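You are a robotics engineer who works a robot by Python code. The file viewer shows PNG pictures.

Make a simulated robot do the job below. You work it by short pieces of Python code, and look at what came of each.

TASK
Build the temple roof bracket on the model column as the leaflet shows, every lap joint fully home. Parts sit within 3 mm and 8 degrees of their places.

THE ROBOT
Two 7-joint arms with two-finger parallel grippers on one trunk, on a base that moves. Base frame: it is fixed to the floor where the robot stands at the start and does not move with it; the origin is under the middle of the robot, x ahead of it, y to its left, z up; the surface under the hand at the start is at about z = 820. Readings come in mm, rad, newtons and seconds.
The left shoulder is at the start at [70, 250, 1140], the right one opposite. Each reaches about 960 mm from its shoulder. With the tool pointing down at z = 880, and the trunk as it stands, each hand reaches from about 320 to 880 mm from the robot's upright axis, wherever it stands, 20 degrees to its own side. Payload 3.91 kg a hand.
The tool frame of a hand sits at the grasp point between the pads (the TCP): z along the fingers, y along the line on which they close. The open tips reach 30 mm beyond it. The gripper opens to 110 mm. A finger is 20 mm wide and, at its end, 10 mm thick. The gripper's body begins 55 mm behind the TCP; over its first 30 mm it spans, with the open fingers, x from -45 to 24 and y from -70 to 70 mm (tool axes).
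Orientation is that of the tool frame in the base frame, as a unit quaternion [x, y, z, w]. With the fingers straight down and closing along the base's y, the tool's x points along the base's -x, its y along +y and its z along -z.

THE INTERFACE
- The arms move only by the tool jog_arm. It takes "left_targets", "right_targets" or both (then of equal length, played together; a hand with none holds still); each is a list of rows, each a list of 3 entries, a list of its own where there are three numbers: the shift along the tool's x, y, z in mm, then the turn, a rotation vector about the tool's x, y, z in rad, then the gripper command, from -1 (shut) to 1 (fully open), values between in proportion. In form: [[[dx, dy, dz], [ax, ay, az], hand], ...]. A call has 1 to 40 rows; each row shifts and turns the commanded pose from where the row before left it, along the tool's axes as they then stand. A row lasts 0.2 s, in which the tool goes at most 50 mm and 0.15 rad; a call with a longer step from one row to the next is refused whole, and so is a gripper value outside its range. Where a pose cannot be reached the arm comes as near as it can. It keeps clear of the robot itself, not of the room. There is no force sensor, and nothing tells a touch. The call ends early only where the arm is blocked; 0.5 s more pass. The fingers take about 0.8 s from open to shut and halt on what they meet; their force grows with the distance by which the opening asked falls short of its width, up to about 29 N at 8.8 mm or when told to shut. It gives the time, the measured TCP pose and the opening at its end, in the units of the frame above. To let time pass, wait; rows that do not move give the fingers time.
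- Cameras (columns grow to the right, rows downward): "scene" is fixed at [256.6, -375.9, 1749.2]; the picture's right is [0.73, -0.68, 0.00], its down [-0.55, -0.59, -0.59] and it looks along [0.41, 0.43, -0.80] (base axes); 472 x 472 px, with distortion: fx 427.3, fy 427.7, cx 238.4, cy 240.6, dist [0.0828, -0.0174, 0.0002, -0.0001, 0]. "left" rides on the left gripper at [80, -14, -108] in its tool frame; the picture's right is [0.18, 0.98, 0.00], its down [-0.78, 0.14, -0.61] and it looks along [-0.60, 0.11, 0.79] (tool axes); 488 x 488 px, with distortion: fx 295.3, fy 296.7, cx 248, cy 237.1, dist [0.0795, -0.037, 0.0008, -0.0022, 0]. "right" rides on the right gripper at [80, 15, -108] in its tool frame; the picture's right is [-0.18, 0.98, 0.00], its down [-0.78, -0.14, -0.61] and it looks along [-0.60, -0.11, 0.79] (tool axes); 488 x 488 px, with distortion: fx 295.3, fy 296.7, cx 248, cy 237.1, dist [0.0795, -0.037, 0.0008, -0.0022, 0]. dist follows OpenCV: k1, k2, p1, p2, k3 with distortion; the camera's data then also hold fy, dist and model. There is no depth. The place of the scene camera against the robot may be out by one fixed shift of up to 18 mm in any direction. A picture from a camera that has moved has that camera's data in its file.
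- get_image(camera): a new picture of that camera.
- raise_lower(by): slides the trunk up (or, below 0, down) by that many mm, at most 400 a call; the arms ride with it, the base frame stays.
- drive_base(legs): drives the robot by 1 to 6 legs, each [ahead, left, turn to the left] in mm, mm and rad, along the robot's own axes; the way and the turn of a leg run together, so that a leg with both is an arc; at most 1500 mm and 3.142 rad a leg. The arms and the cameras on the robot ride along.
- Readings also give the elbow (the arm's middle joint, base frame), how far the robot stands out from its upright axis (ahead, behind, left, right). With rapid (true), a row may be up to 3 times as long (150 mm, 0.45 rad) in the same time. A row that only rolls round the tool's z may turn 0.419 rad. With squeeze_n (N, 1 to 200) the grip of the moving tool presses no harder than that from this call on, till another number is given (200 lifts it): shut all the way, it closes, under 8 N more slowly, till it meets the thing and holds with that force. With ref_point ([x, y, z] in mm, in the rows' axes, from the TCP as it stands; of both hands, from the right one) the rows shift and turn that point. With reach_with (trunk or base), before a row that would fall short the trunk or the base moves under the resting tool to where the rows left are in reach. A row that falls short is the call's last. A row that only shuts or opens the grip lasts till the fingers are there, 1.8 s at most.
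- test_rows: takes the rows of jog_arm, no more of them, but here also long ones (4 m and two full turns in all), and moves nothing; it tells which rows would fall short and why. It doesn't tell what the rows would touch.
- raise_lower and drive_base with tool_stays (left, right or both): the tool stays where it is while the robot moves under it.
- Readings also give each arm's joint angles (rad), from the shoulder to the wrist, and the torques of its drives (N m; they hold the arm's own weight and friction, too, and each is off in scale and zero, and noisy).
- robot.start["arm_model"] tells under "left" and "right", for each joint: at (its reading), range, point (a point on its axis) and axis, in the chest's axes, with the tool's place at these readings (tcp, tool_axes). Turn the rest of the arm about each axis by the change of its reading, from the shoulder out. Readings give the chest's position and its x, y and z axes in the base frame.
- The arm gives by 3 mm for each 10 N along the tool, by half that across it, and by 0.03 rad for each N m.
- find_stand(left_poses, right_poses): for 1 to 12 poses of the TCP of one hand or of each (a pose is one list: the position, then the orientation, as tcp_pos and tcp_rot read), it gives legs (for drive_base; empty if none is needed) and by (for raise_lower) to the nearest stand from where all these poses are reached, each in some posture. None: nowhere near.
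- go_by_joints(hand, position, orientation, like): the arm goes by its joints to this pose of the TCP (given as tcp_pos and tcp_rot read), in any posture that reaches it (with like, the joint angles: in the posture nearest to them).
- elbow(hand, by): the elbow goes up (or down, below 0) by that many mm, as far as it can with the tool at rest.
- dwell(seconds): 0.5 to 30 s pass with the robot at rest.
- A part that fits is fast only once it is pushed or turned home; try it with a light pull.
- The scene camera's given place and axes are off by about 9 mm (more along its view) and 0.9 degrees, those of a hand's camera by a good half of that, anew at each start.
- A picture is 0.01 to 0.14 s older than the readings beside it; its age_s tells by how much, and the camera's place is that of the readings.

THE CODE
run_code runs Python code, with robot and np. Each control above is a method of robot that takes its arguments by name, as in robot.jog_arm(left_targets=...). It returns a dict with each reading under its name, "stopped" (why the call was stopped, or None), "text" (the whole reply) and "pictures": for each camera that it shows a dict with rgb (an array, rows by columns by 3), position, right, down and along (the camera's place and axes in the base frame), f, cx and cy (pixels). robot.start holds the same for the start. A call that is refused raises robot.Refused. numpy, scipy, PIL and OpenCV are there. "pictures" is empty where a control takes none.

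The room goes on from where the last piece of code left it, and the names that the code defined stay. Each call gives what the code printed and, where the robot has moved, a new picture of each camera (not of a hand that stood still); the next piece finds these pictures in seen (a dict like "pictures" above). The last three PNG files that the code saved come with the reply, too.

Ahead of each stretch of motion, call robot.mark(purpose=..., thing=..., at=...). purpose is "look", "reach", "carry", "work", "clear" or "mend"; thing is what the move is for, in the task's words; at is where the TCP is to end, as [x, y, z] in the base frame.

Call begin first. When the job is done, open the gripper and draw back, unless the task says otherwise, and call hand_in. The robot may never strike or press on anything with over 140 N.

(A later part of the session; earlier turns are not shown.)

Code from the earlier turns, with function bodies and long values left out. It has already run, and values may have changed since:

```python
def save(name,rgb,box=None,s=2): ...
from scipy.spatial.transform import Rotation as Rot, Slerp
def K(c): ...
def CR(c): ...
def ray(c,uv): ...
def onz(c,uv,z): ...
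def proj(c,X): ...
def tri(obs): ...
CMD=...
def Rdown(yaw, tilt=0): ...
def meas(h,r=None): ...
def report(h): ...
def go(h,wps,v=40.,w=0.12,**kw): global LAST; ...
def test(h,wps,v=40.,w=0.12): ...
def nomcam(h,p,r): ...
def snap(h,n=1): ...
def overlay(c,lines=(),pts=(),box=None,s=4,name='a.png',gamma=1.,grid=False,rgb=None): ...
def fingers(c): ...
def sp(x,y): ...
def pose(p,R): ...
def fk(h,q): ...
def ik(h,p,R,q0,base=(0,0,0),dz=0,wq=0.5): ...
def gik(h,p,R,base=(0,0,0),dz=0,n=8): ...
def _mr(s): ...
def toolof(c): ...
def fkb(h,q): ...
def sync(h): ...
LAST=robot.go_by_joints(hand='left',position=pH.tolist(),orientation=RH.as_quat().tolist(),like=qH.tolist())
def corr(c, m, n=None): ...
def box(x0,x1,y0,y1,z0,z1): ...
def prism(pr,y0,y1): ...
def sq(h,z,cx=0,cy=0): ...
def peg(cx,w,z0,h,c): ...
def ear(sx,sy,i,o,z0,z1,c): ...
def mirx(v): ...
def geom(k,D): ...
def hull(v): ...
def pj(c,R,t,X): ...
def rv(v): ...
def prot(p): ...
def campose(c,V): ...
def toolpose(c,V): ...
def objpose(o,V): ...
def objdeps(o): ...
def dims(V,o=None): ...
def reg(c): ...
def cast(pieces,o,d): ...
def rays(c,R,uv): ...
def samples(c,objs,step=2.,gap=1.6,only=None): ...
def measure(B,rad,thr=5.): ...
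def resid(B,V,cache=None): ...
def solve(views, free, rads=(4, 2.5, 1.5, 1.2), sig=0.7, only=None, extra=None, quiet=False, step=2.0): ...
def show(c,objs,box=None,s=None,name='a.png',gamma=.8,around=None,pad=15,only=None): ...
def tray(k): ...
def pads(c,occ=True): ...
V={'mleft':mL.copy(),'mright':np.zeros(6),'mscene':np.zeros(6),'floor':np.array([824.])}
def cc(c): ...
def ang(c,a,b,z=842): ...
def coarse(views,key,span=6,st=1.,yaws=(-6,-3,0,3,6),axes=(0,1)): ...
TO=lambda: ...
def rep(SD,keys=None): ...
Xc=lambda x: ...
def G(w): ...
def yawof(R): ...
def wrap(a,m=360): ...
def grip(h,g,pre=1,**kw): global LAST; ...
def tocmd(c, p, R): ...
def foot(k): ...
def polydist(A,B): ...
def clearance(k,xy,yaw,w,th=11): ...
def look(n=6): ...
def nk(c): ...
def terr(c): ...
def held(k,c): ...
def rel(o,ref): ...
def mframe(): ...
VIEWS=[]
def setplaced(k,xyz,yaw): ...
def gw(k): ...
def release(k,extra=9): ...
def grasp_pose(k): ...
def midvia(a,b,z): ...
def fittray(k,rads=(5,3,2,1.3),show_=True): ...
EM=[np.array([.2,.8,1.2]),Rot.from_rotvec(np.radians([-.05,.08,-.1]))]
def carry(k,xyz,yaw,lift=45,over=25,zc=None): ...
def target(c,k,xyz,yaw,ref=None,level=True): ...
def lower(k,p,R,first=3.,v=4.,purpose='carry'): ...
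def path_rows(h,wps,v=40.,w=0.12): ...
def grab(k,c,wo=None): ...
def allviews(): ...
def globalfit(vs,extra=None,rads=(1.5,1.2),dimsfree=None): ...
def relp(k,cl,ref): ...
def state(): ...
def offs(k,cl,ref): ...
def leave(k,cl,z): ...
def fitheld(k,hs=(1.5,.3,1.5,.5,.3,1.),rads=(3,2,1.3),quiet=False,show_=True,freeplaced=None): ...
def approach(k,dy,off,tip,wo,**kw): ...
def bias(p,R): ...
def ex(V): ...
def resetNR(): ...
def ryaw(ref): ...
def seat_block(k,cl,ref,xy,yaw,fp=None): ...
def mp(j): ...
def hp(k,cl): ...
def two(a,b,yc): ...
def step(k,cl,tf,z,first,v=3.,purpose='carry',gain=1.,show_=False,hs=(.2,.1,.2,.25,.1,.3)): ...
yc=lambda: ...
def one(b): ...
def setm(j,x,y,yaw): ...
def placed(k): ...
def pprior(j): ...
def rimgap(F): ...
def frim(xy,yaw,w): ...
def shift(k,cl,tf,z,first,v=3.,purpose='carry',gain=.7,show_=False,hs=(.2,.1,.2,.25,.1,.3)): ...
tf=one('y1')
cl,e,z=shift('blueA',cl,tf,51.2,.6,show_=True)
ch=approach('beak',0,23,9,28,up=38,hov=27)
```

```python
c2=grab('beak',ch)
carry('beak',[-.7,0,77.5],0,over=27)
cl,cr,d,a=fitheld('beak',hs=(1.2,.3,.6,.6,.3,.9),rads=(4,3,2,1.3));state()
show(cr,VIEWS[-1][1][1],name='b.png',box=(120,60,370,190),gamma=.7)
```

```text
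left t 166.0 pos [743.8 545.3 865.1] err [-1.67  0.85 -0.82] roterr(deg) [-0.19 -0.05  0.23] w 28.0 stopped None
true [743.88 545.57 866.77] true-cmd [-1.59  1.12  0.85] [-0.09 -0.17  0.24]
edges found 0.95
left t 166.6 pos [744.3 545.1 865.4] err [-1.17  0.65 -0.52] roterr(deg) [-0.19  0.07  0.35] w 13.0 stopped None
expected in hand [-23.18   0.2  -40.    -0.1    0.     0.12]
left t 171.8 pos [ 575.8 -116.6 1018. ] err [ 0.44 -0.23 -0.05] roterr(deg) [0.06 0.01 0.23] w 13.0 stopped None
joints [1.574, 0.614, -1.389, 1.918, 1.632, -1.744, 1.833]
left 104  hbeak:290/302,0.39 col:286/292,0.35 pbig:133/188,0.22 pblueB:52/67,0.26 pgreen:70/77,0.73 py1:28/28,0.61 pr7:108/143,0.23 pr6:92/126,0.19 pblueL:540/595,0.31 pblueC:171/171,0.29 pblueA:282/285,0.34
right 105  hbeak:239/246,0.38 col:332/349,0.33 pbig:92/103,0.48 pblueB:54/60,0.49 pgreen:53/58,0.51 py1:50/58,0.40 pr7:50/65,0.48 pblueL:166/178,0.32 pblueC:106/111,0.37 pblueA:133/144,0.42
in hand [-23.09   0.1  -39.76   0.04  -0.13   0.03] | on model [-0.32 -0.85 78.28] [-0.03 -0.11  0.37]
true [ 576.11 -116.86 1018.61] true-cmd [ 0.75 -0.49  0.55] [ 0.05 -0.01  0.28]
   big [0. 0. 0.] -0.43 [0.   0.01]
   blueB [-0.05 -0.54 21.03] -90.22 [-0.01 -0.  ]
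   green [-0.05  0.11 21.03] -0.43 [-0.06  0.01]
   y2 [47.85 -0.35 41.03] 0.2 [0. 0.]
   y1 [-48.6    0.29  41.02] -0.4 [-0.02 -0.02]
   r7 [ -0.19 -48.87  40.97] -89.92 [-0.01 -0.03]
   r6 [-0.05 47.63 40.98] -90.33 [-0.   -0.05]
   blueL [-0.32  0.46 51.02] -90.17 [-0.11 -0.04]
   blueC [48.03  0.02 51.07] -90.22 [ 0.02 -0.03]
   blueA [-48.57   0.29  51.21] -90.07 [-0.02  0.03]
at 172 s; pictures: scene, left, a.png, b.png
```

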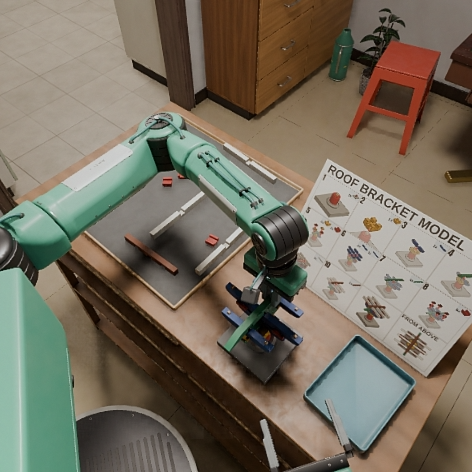

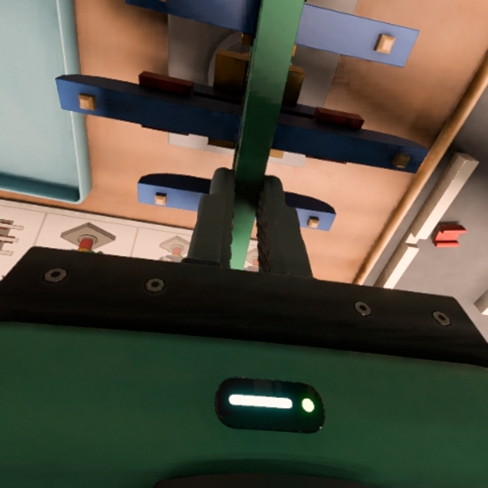

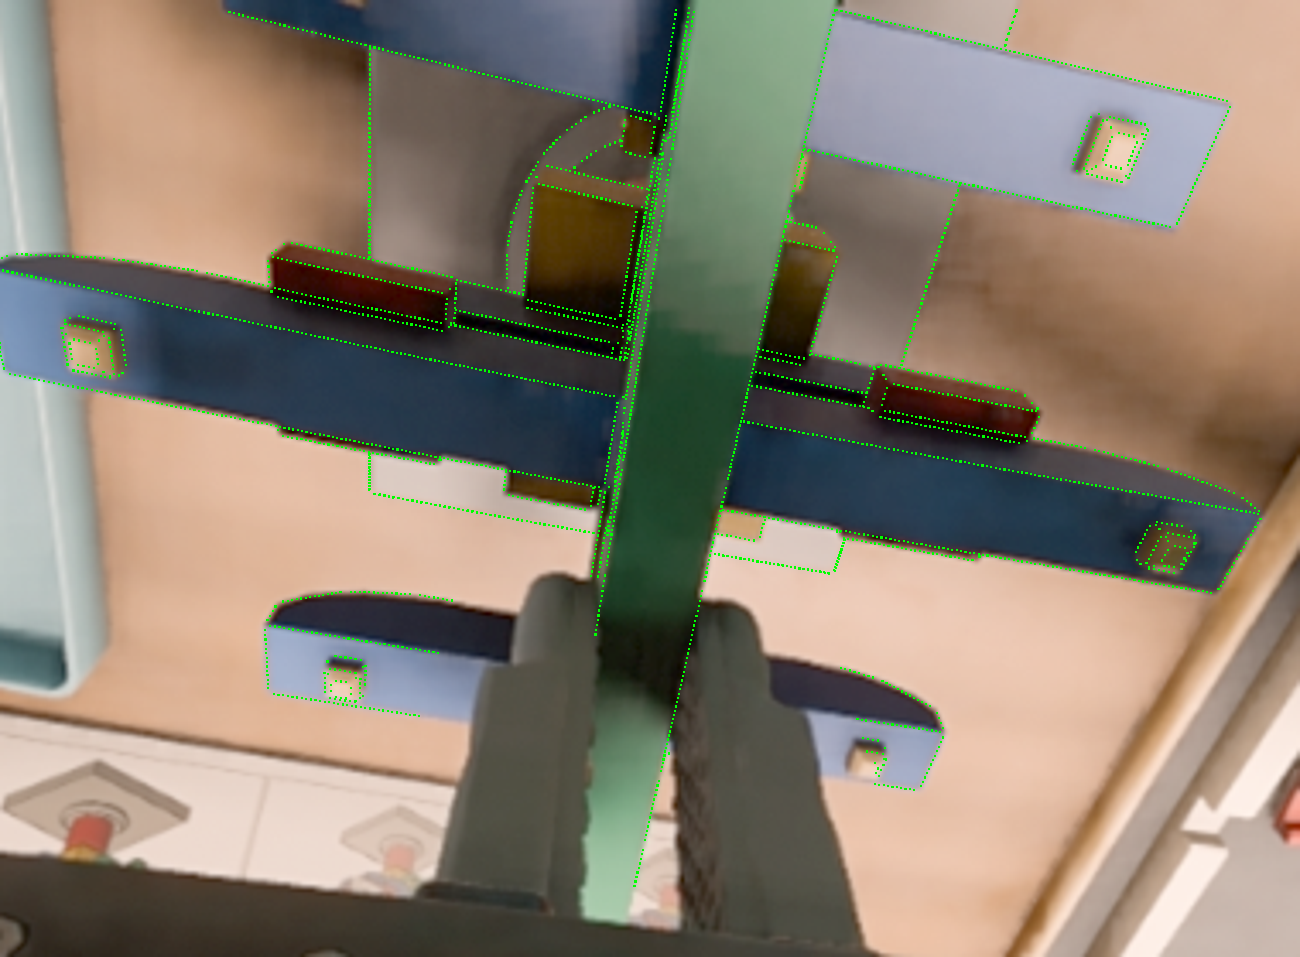

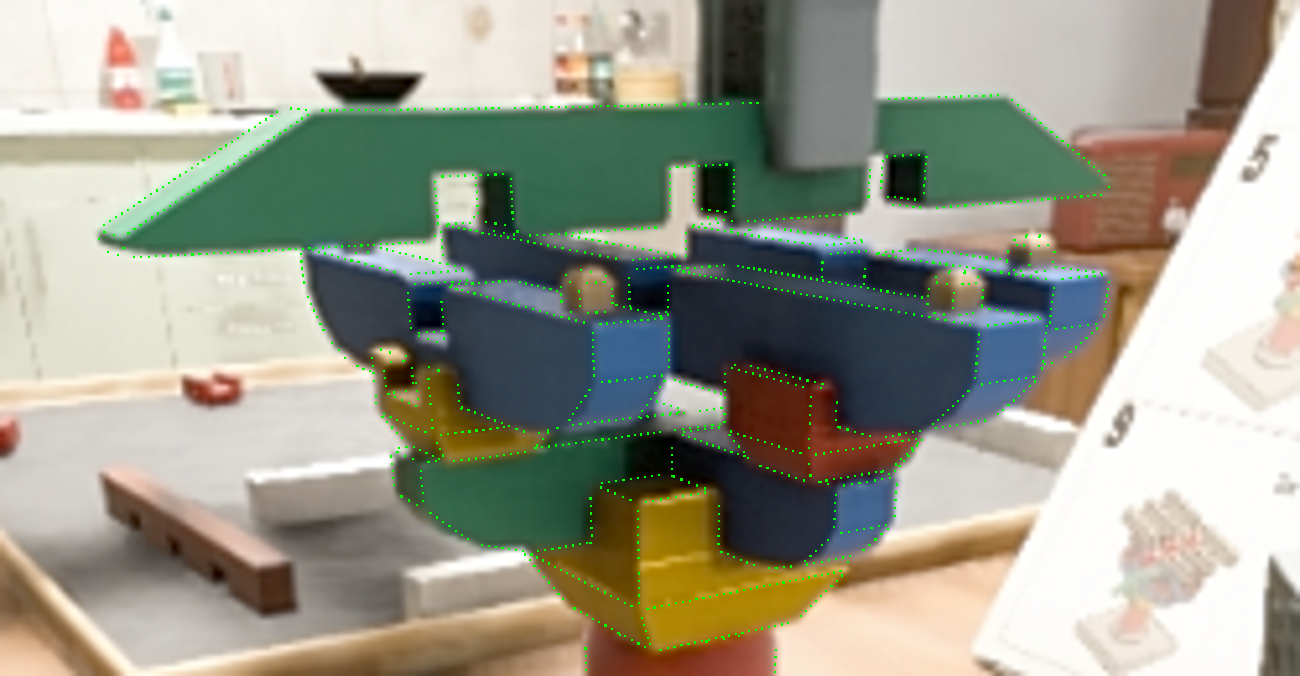

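```python
def cross(js,extra=()):
    def tf():
        Q=np.array([mp(j) for j in js]);A=np.array([mp(j) for j in list(js)+list(extra)]);s,c0=np.polyfit(A[:,0],A[:,1],1)
        x=Q[:,0].mean();return np.array([x,s*x+c0]),np.degrees(np.arctan(s))
    return tf
tf=cross(['blueA','blueL','blueC'],['y1','y2']);print(tf())
cl,e,z=step('beak',cl,tf,72,3,gain=.9)
assert np.abs(e).max()<1.2
cl,e,z=shift('beak',cl,tf,62.5,.6,purpose='work',show_=True);state()
```

```text
(array([-0.63, -0.11]), np.float64(-0.26868947749103766))
left t 172.9 pos [ 576.1 -114.6 1010.8] err [ 1.    1.33 -0.93] roterr(deg) [0.21 0.02 0.46] w 13.0 stopped None
in hand [-23.14   0.1  -39.76   0.04  -0.15   0.01] | on model [-0.87  0.8  71.37] [ 0.03 -0.08 -0.13]
true [ 575.51 -115.53 1011.68] true-cmd [ 0.41  0.4  -0.05] [ 0.17 -0.05  0.35]
>> beak off [-0.23  0.91] yaw off 0.12 z 71.37 pitch 0.08
left t 174.2 pos [ 576.8 -117.5 1001.9] err [ 1.48 -0.95 -0.96] roterr(deg) [0.21 0.02 0.46] w 13.0 stopped None
in hand [-23.15   0.08 -39.77   0.12  -0.15   0.01] | on model [-0.25 -0.66 62.84] [ 0.05 -0.1  -0.09]
true [ 576.27 -116.93 1003.17] true-cmd [ 0.94 -0.39  0.31] [ 0.2  -0.08  0.32]
>> beak off [ 0.33 -0.52] yaw off 0.18 z 62.84 pitch 0.1
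   big [0. 0. 0.] -0.41 [0.01 0.01]
   blueB [-0.02 -0.54 21.04] -90.21 [-0. -0.]
   green [ 0.    0.22 21.03] -0.29 [-0.07  0.01]
   y2 [47.88 -0.34 41.04] 0.2 [0. 0.]
   y1 [-48.61   0.14  41.03] -0.33 [-0.   -0.02]
   r7 [ -0.16 -48.84  41.01] -89.83 [-0.01 -0.03]
   r6 [ 0.03 47.67 41.03] -90.33 [-0.01 -0.05]
   blueL [-0.28  0.42 51.12] -90.16 [-0.   -0.01]
   blueC [48.05 -0.05 51.1 ] -90.23 [-0.02 -0.05]
   blueA [-48.36   0.39  51.05] -90.3 [-0.09  0.01]
at 174 s; pictures: scene, left, a.png, b.png
```

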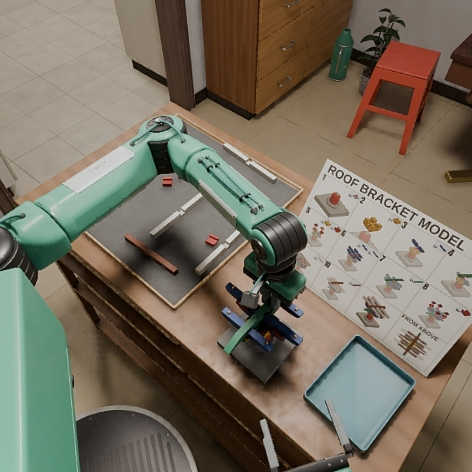

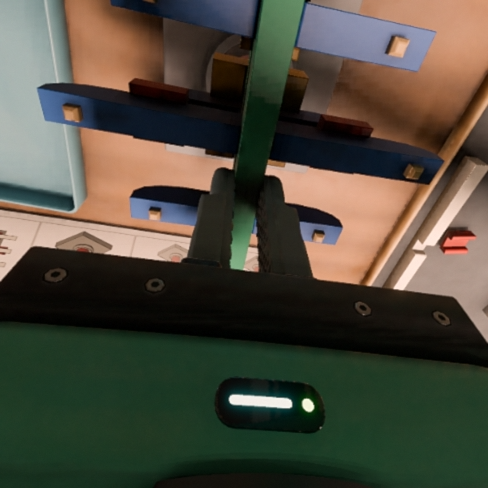

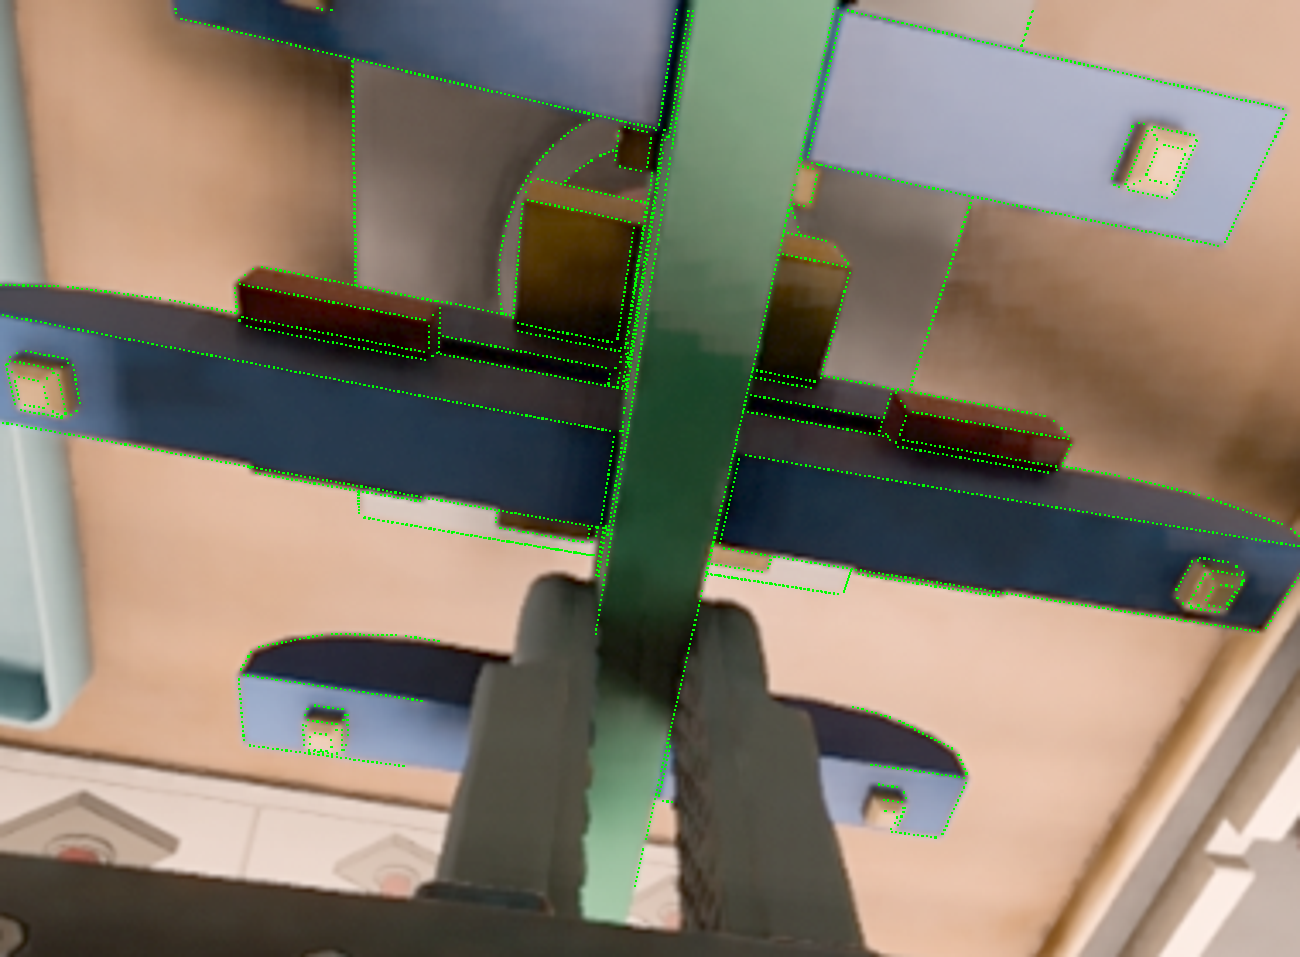

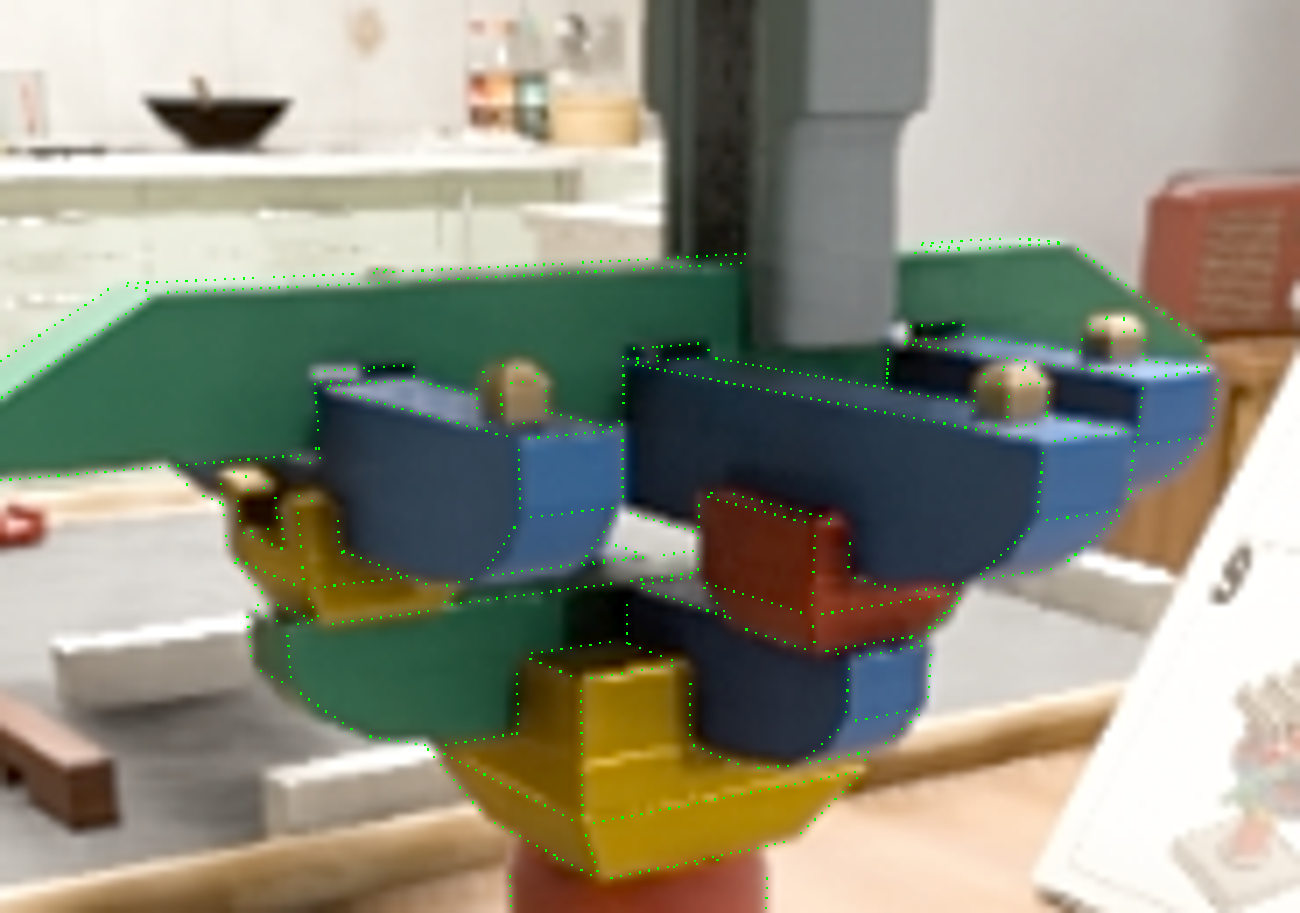

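```python
cl,e,z=shift('beak',cl,tf,50.5,.6,purpose='work',gain=.45,show_=True,hs=(.2,.1,.4,.3,.1,.5));state();print(LAST['left_joint torques'])
```

```text
left t 175.5 pos [ 576.3 -116.5  989.8] err [ 1.15 -0.17 -0.72] roterr(deg) [0.21 0.02 0.46] w 13.0 stopped None
in hand [-23.17   0.09 -39.8    0.06  -0.14  -0.01] | on model [-0.26 -0.41 50.92] [ 0.04 -0.06 -0.18]
true [ 576.28 -116.68  991.25] true-cmd [ 1.12 -0.36  0.73] [ 0.17 -0.02  0.29]
>> beak off [ 0.21 -0.19] yaw off 0.05 z 50.92 pitch 0.06
   big [0. 0. 0.] -0.43 [-0.03 -0.01]
   blueB [-0.02 -0.64 21.02] -90.22 [ 0. -0.]
   green [-0.13 -0.22 21.08] -0.18 [0.   0.02]
   y2 [47.9  -0.44 41.02] 0.2 [0. 0.]
   y1 [-48.57   0.04  40.94] -0.27 [-0.02 -0.01]
   r7 [ -0.19 -48.86  40.98] -89.77 [-0.02 -0.05]
   r6 [ 0.01 47.64 41.02] -90.46 [-0.01 -0.04]
   blueL [-0.17 -0.04 51.05] -90.09 [-0.05  0.02]
   blueC [48.15 -0.09 50.98] -90.13 [-0.01 -0.05]
   blueA [-48.23   0.2   50.79] -90.16 [-0.01  0.02]
[21.23, 0.31, 14.5, -0.41, 0.12, -0.04, 0.13]
at 176 s; pictures: scene, left, a.png, b.png
```

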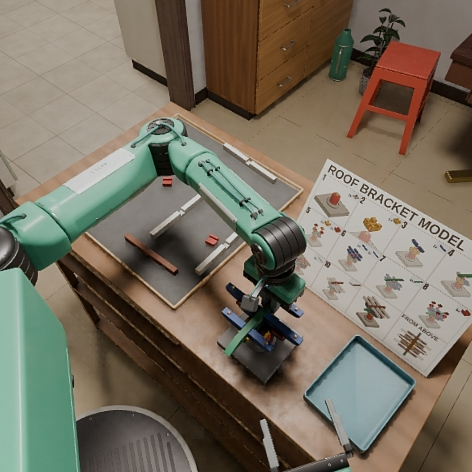

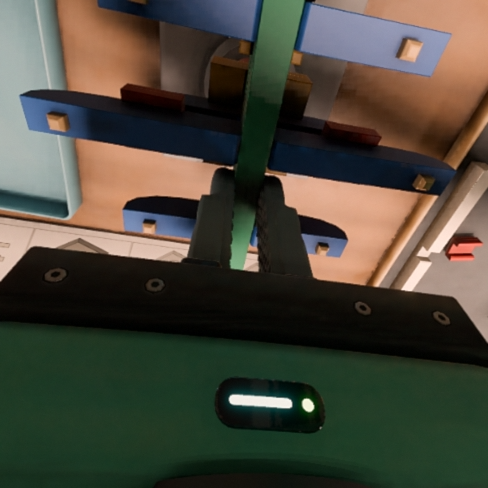

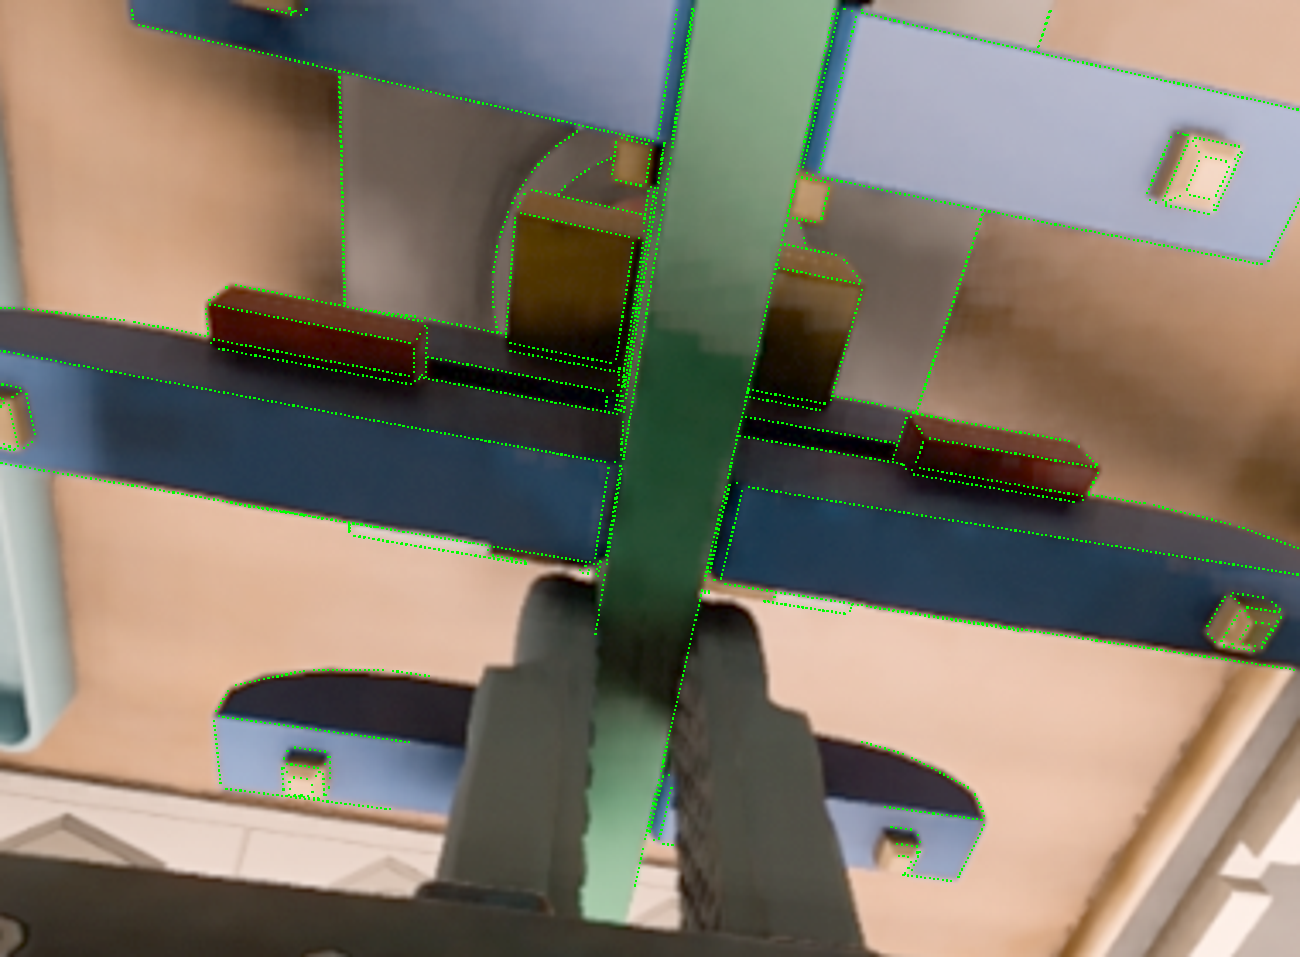

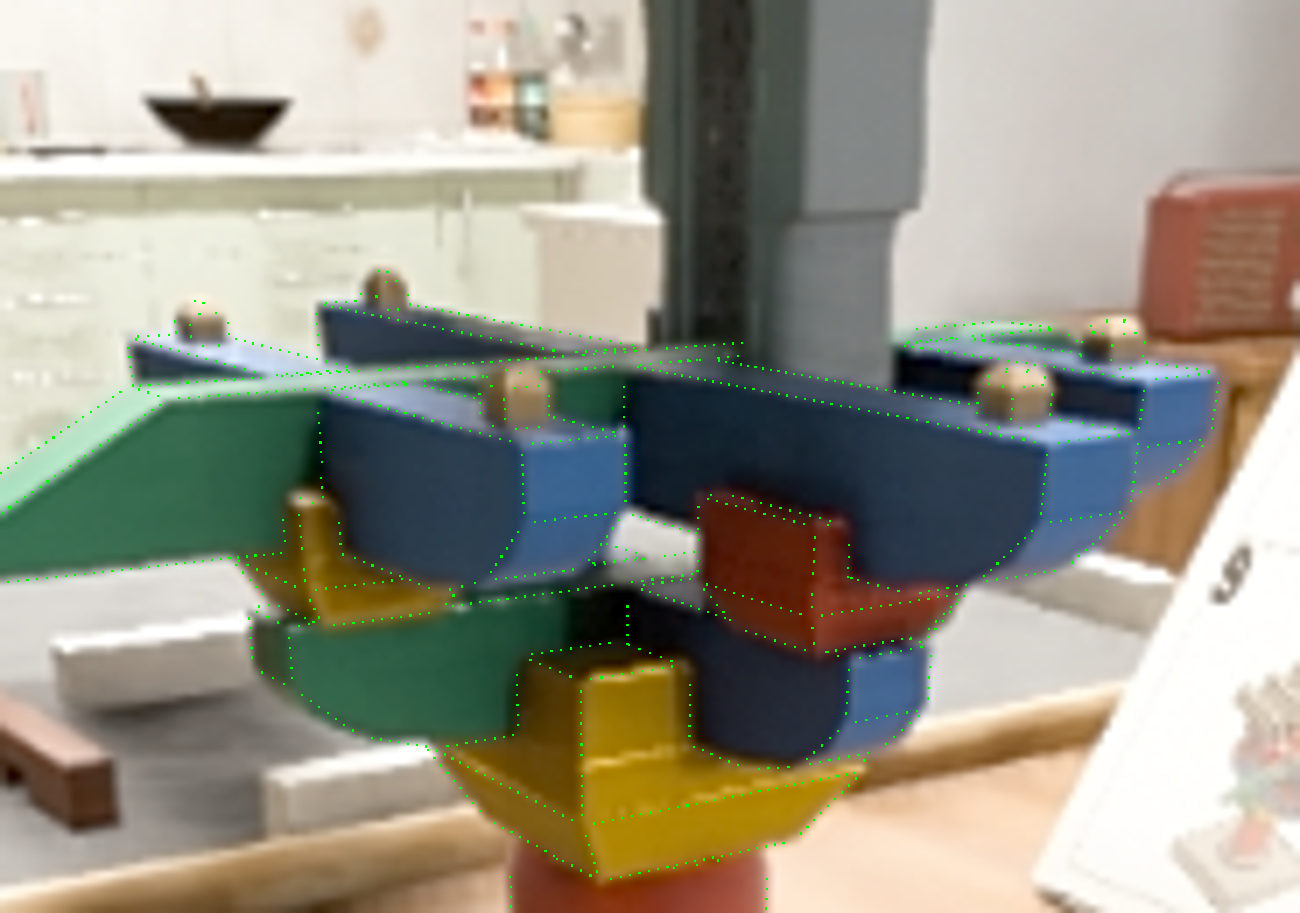

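```python
leave('beak',cl,51.05);release('beak',10)
def pegof(ref,sy):
    def tf():
        a=82.2 if ref=='blueL' else 48.1;y=np.radians(ryaw(ref));Q=mp(ref)
        return np.array([Q[0]-sy*a*np.sin(y),Q[1]+sy*a*np.cos(y)]),PY[0]+ryaw(ref)
    return tf
PY=[-90.]
def to_peg(k,ch,ref,sy):
    c2=grab(k,ch);tf=pegof(ref,sy);xy,yaw=tf()
    carry(k,[xy[0],xy[1],83],yaw,over=27)
    cl,cr,d,a=fitheld(k,hs=(.8,.3,.5,.6,.3,.3),rads=(4,3,2,1.3),quiet=True);d,y,t=hp(k,cl);print('hover off',d[:2]-tf()[0],d[2]);return cl,tf
def on_peg(k,cl,tf,ref):
    cl,e,z=step(k,cl,tf,77.9,2.5,gain=.75,hs=(.15,.1,.15,.2,.1,.2))
    assert np.abs(e).max()<1.2
    cl,e,z=shift(k,cl,tf,71.5,.6,v=2.5,gain=.5,show_=True);print(ref,'tilt',V['p'+ref][4:])
    assert z<72.6 and max(abs(V['p'+ref][4:]))<.7
    leave(k,cl,71.05);release(k,10);return cl
ch=approach('r8',-180,0,3.2,38,up=42,hov=27)
cl,tf=to_peg('r8',ch,'blueC',-1)
```

```text
left t 176.3 pos [ 575.  -115.4  987.7] err [-0.15  0.93 -2.82] roterr(deg) [0.21 0.02 0.46] w 24.1 stopped None
finger clearance [(np.float64(16.2), 'whiteB'), (np.float64(24.1), 'whiteB')] yaw -73.4
left t 180.5 pos [654.7 166.1 884.5] err [ 0.23 -0.35 -2.22] roterr(deg) [0.11 0.39 0.14] w 37.8 stopped None
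left 112  tbrown:6/6,0.05 twhiteB:249/263,0.28 tr8:141/185,0.26
true [653.88 167.09 886.18] true-cmd [-0.59  0.64 -0.55] [0.1  0.29 0.24]
r8 [653.96 166.41 -73.31] moved [-0.01 -0.34  0.06]
left t 181.7 pos [653.6 164.7 858.6] err [-0.95 -1.07 -1.87] roterr(deg) [0.22 0.64 0.23] w 37.8 stopped None
true [653.53 165.98 860.11] true-cmd [-1.02  0.21 -0.36] [0.23 0.42 0.32]
edges found 0.87
left t 182.3 pos [653.5 167.1 858.7] err [-1.05  1.33 -1.77] roterr(deg) [-0.22  0.25  0.39] w 25.2 stopped None
expected in hand [ -0.2    0.2  -33.39  -0.1    0.    -0.15]
left t 186.2 pos [ 607.  -163.2 1014.8] err [ 1.92 -1.07 -2.1 ] roterr(deg) [0.43 0.34 0.24] w 25.2 stopped None
joints [1.588, 0.508, -1.436, 1.737, 1.611, -1.717, 0.185]
in hand [  0.47   0.11 -33.34  -0.19  -0.02   0.05] | on model [ 48.77 -48.26  82.37] [  0.34   0.61 -89.98]
true [ 606.73 -161.28 1016.22] true-cmd [ 1.64  0.85 -0.68] [0.33 0.19 0.29]
hover off [1.33 0.09] 82.3722462055797
at 186 s; pictures: scene, left, a.png, b.png
```

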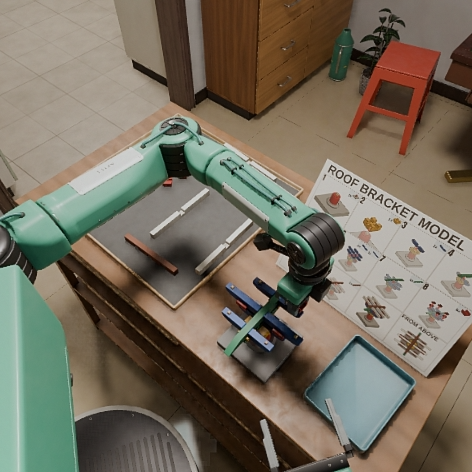

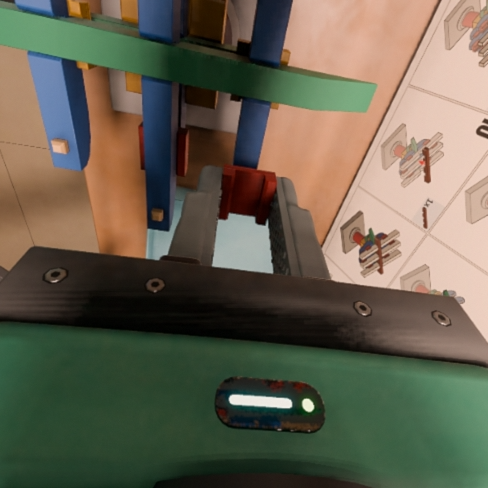

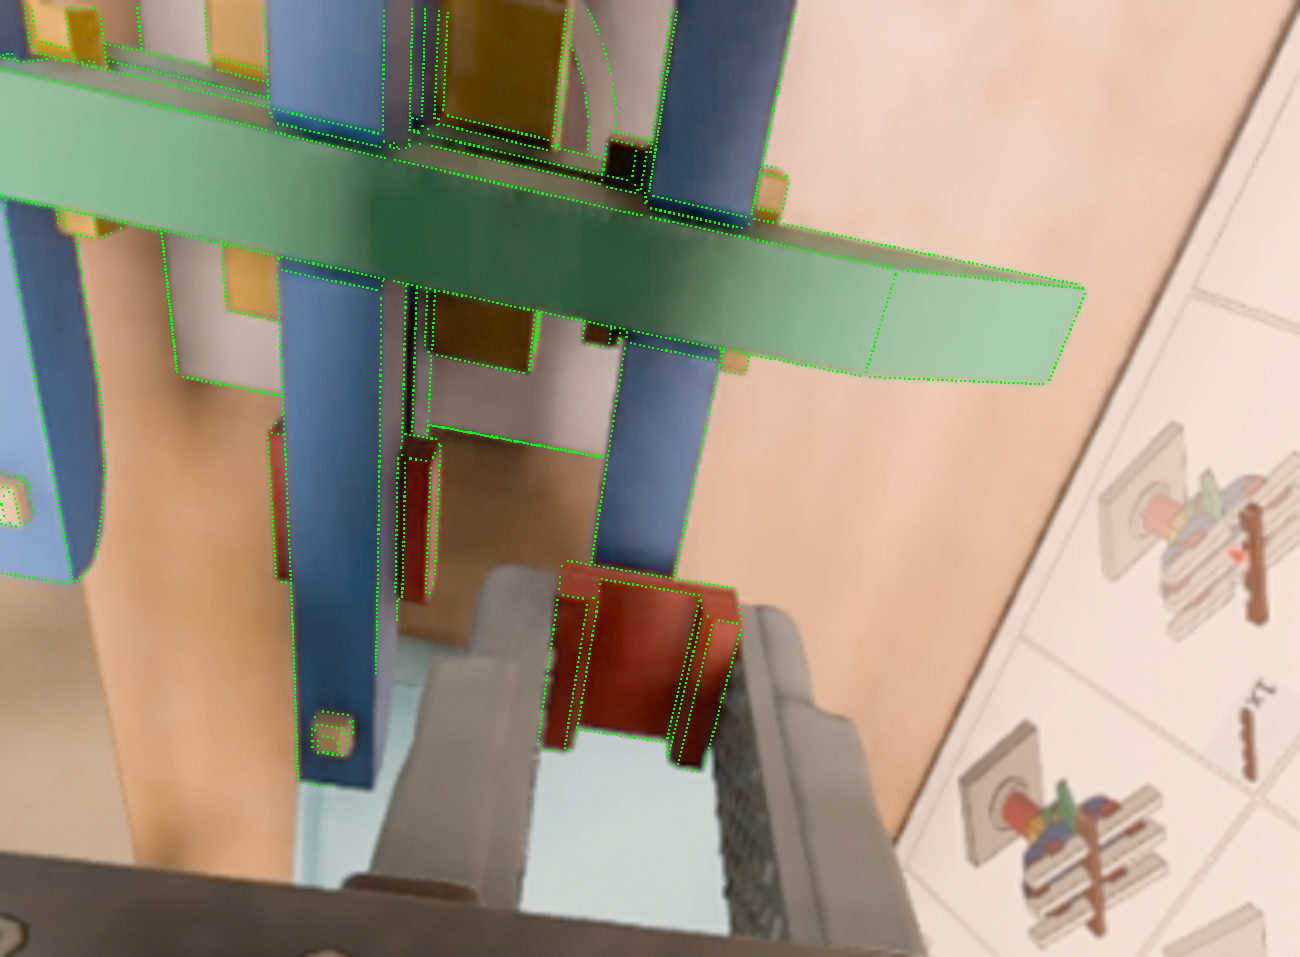

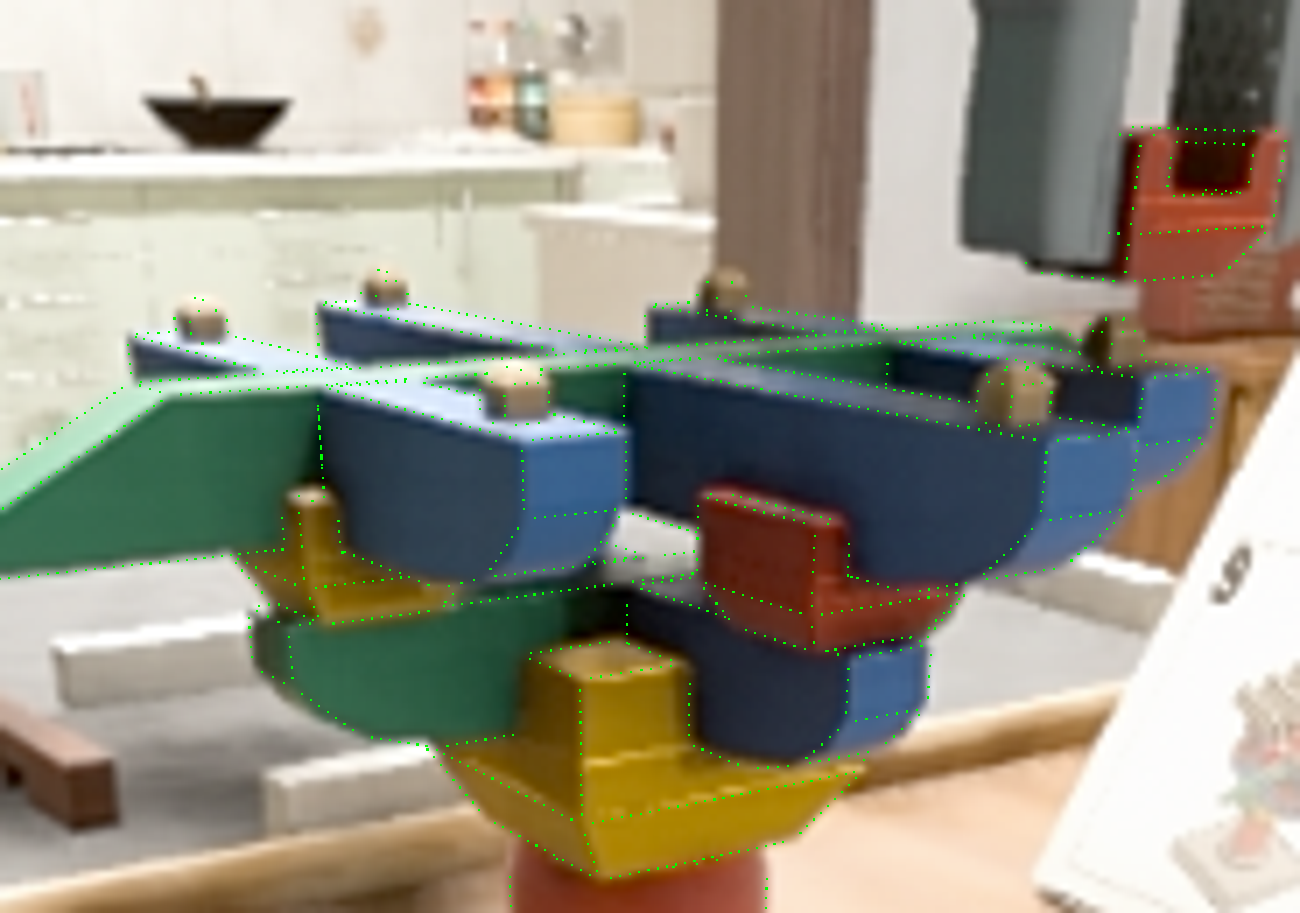

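```python
on_peg('r8',cl,tf,'blueC')
EM[0]=np.array([.9,.5,-.3]);EM[1]=Rot.from_rotvec(np.radians([.15,.05,.2]))
def bias(p,R): return np.array(p)-[-.9,.4,0],Rot.from_rotvec(np.radians([0,-.1,-.15]))*R
ch=approach('r4',-180,0,3.2,38,up=40,hov=27)
cl,tf=to_peg('r4',ch,'blueL',-1)
```

```text
left t 187.2 pos [ 605.5 -161.3 1011.7] err [ 1.53  0.65 -0.72] roterr(deg) [0.14 0.11 0.49] w 25.2 stopped None
in hand [  0.45   0.1  -33.33  -0.22  -0.03   0.12] | on model [ 47.33 -48.28  78.64] [ -0.16  -0.12 -90.02]
true [ 605.17 -160.97 1012.48] true-cmd [1.2  0.98 0.06] [0.08 0.17 0.45]
>> r8 off [-0.15  0.06] yaw off 0.19 z 78.64 pitch 0.18
left t 188.6 pos [ 605.4 -162.  1002.8] err [ 1.35 -0.03 -2.48] roterr(deg) [0.22 0.2  0.49] w 25.2 stopped None
in hand [  0.4    0.09 -33.28  -0.28  -0.03   0.23] | on model [ 47.58 -48.38  70.64] [  0.01  -0.06 -90.07]
true [ 605.4  -161.13 1004.43] true-cmd [ 1.36  0.85 -0.85] [0.13 0.11 0.46]
>> r8 off [ 0.04 -0.  ] yaw off -0.16 z 70.64 pitch 0.03
blueC tilt [ 0.09 -0.03]
left t 189.1 pos [ 605.5 -162.4 1002.9] err [ 1.45 -0.43 -2.38] roterr(deg) [0.29 0.28 0.49] w 36.4 stopped None
finger clearance [(np.float64(42.5), 'r5'), (np.float64(18.3), 'r5')] yaw -42.4
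left t 193.8 pos [698.7 420.4 886.7] err [-1.18  1.94 -0.22] roterr(deg) [-0.    0.1   0.37] w 37.5 stopped None
left 120  twhiteA:105/119,0.26 tr4:161/183,0.33 tr5:83/86,0.23
true [698.8 419.5 887.3] true-cmd [-1.08  1.04  0.37] [0.03 0.08 0.23]
r4 [698.82 418.54 -42.6 ] moved [-0.16 -0.32 -0.18]
left t 195.0 pos [698.6 418.2 858.9] err [-1.3   0.7  -0.65] roterr(deg) [0.03 0.08 0.63] w 37.5 stopped None
true [698.25 418.75 860.57] true-cmd [-1.65  1.25  1.02] [-0.02  0.06  0.54]
edges found 0.91
left t 195.6 pos [698.3 418.6 858.7] err [-1.6   1.1  -0.85] roterr(deg) [-0.08  0.12  0.02] w 25.5 stopped None
expected in hand [  0.54   0.2  -33.85  -0.1    0.     0.04]
left t 200.7 pos [ 561.4 -198.9 1015.8] err [ 1.61  1.04 -1.85] roterr(deg) [0.35 0.22 0.02] w 25.5 stopped None
joints [1.599, 0.41, -1.438, 1.761, 1.623, -1.709, 0.304]
in hand [  0.49   0.08 -33.31  -0.43   0.02   0.07] | on model [ -0.38 -80.85  83.75] [  0.11   0.27 -90.58]
true [ 561.04 -198.33 1017.57] true-cmd [ 1.25  1.61 -0.09] [0.35 0.19 0.04]
hover off [0.46 1.17] 83.74617515169996
at 201 s; pictures: scene, left, a.png, b.png
```

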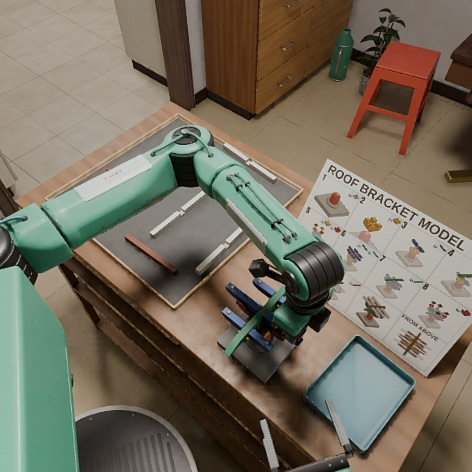

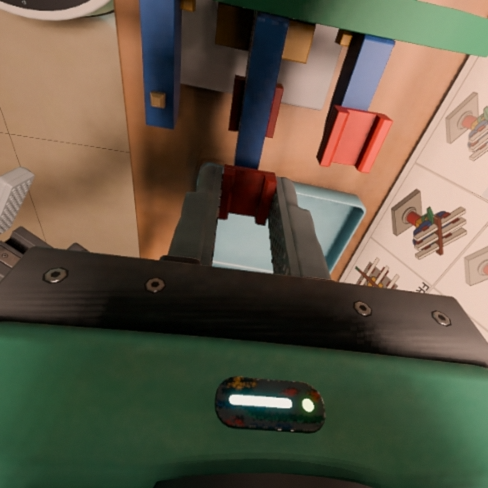

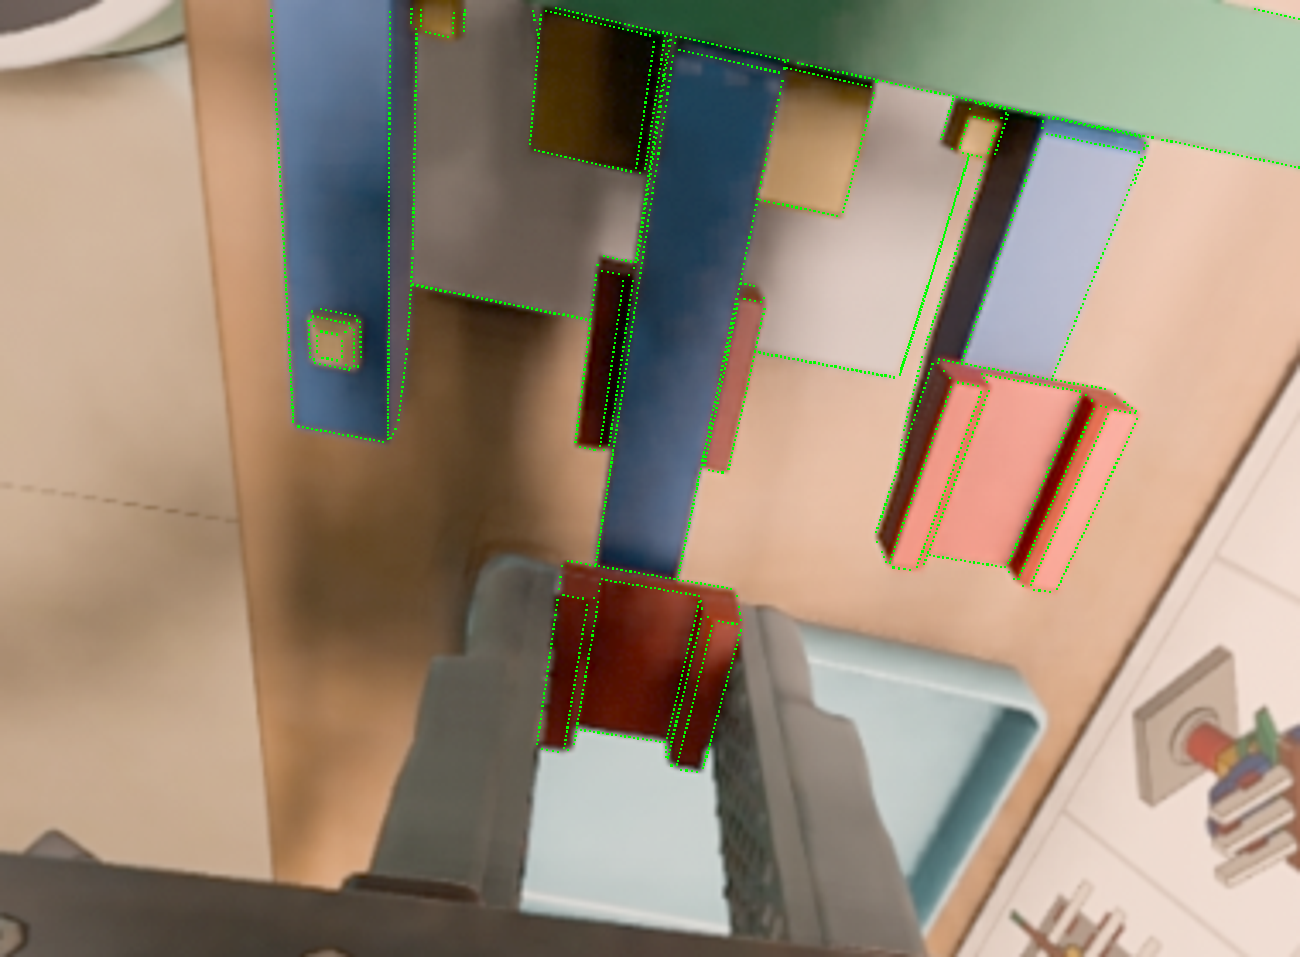

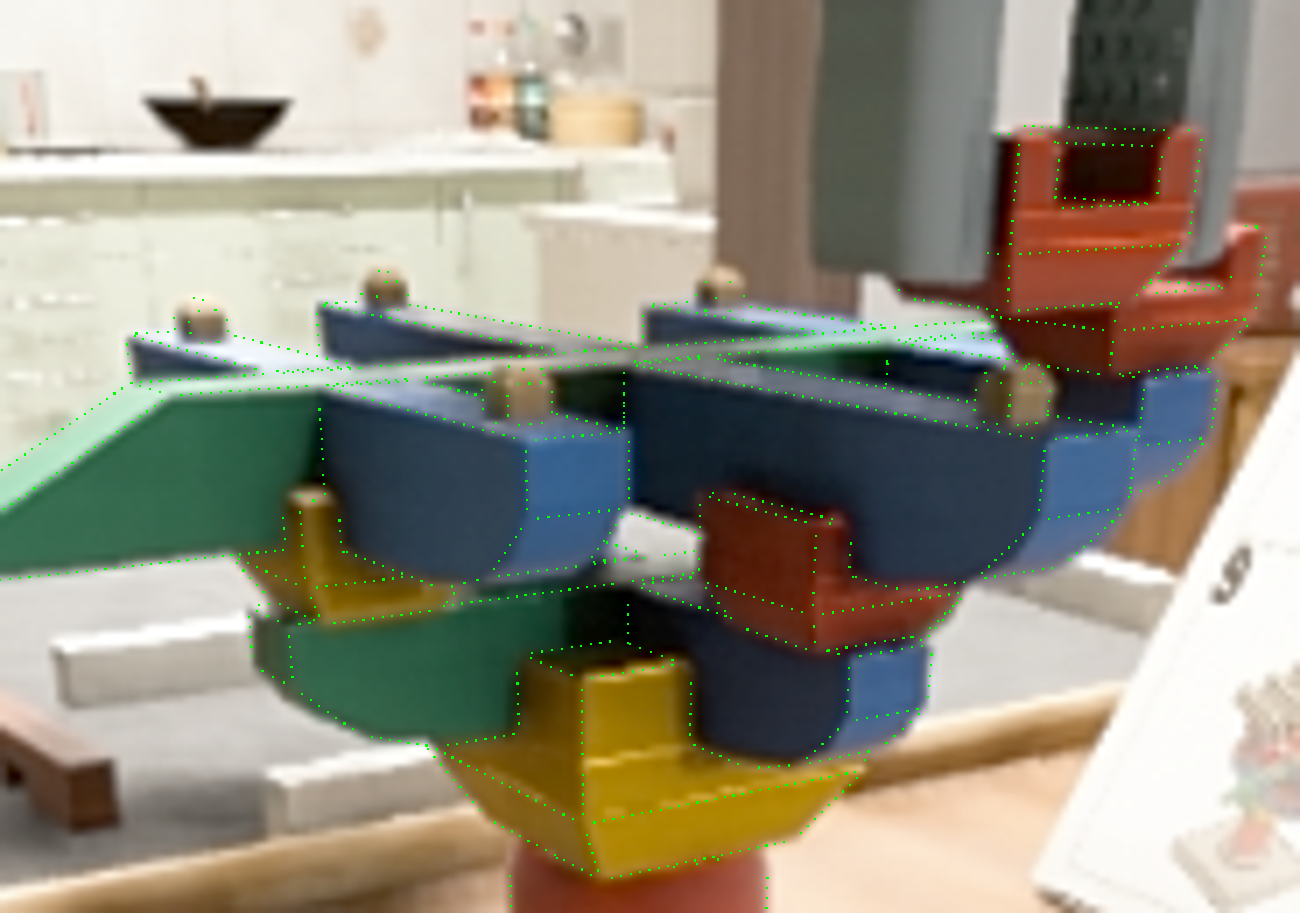

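```python
def on_peg(k,cl,tf,ref):
    cl,e,z=step(k,cl,tf,77.9,2.5,gain=.75,hs=(.15,.1,.15,.2,.1,.2))
    assert np.abs(e).max()<1.2
    cl,e,z=shift(k,cl,tf,71.7,.6,v=2.5,gain=.5,show_=True);print(ref,'tilt',V['p'+ref][4:])
    assert z<72.8 and max(abs(V['p'+ref][4:]))<.7
    leave(k,cl,71.05);release(k,10);return cl
on_peg('r4',cl,tf,'blueL')
ch=approach('r5',-180,0,3.2,38,up=40,hov=27)
cl,tf=to_peg('r5',ch,'blueA',-1)
```

```text
left t 201.7 pos [ 560.5 -200.9 1011.2] err [ 1.04 -0.19 -0.61] roterr(deg) [0.02 0.25 0.33] w 25.5 stopped None
in hand [  0.5    0.07 -33.32  -0.46   0.02   0.1 ] | on model [ -1.15 -82.75  78.11] [ -0.43  -0.11 -90.11]
true [ 560.49 -199.94 1011.93] true-cmd [1.04 0.77 0.13] [-0.03  0.37  0.29]
>> r4 off [-0.35 -0.63] yaw off 0.12 z 78.11 pitch 0.34
left t 203.1 pos [ 561.3 -200.9 1003.8] err [ 1.7  -0.52 -1.6 ] roterr(deg) [0.02 0.25 0.33] w 25.5 stopped None
in hand [  0.55   0.07 -33.39  -0.48   0.02   0.17] | on model [ -0.93 -82.41  71.04] [ -0.45  -0.08 -90.12]
true [ 560.67 -199.48 1004.94] true-cmd [ 1.07  0.9  -0.46] [-0.1   0.39  0.3 ]
>> r4 off [ 0.12 -0.42] yaw off 0.3 z 71.04 pitch 0.34
blueL tilt [0.35 0.02]
left t 203.7 pos [ 561.1 -200.6 1003.9] err [ 1.5  -0.22 -1.5 ] roterr(deg) [0.17 0.42 0.41] w 36.2 stopped None
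finger clearance [(np.float64(104.8), 'whiteA'), (np.float64(68.0), 'whiteA')] yaw -134.6
left t 208.8 pos [750.9 413.5 886.5] err [-2.12  0.64 -0.42] roterr(deg) [0.17 0.29 0.13] w 37.8 stopped None
left 128  tr5:154/183,0.26
true [751.86 413.35 887.89] true-cmd [-1.16  0.49  0.96] [0.08 0.3  0.11]
r5 [ 751.85  412.75 -134.65] moved [-0.26 -0.51 -0.05]
left t 209.8 pos [751.9 412.6 858.8] err [-1.11  0.34 -0.16] roterr(deg) [0.24 0.49 0.3 ] w 37.8 stopped None
true [751.71 412.62 859.91] true-cmd [-1.3   0.36  0.95] [0.11 0.42 0.19]
edges found 0.85
left t 210.5 pos [752.1 412.7 858.8] err [-0.91  0.44 -0.16] roterr(deg) [0.2 0.6 0.3] w 25.3 stopped None
expected in hand [ -0.23   0.2  -33.18  -0.1    0.     0.06]
left t 215.7 pos [ 509.4 -173.3 1015.2] err [ 0.67 -1.38 -1.79] roterr(deg) [0.21 0.06 0.39] w 25.3 stopped None
joints [1.602, 0.445, -1.436, 1.943, 1.648, -1.698, 0.456]
in hand [ -0.41   0.12 -32.46  -0.07   0.01   0.09] | on model [-49.26 -49.63  84.22] [ -0.03   0.02 -89.9 ]
true [ 509.29 -172.85 1017.19] true-cmd [ 0.56 -0.93  0.2 ] [0.11 0.09 0.31]
hover off [-0.49 -1.19] 84.21892123825376
at 216 s; pictures: scene, left, a.png, b.png
```

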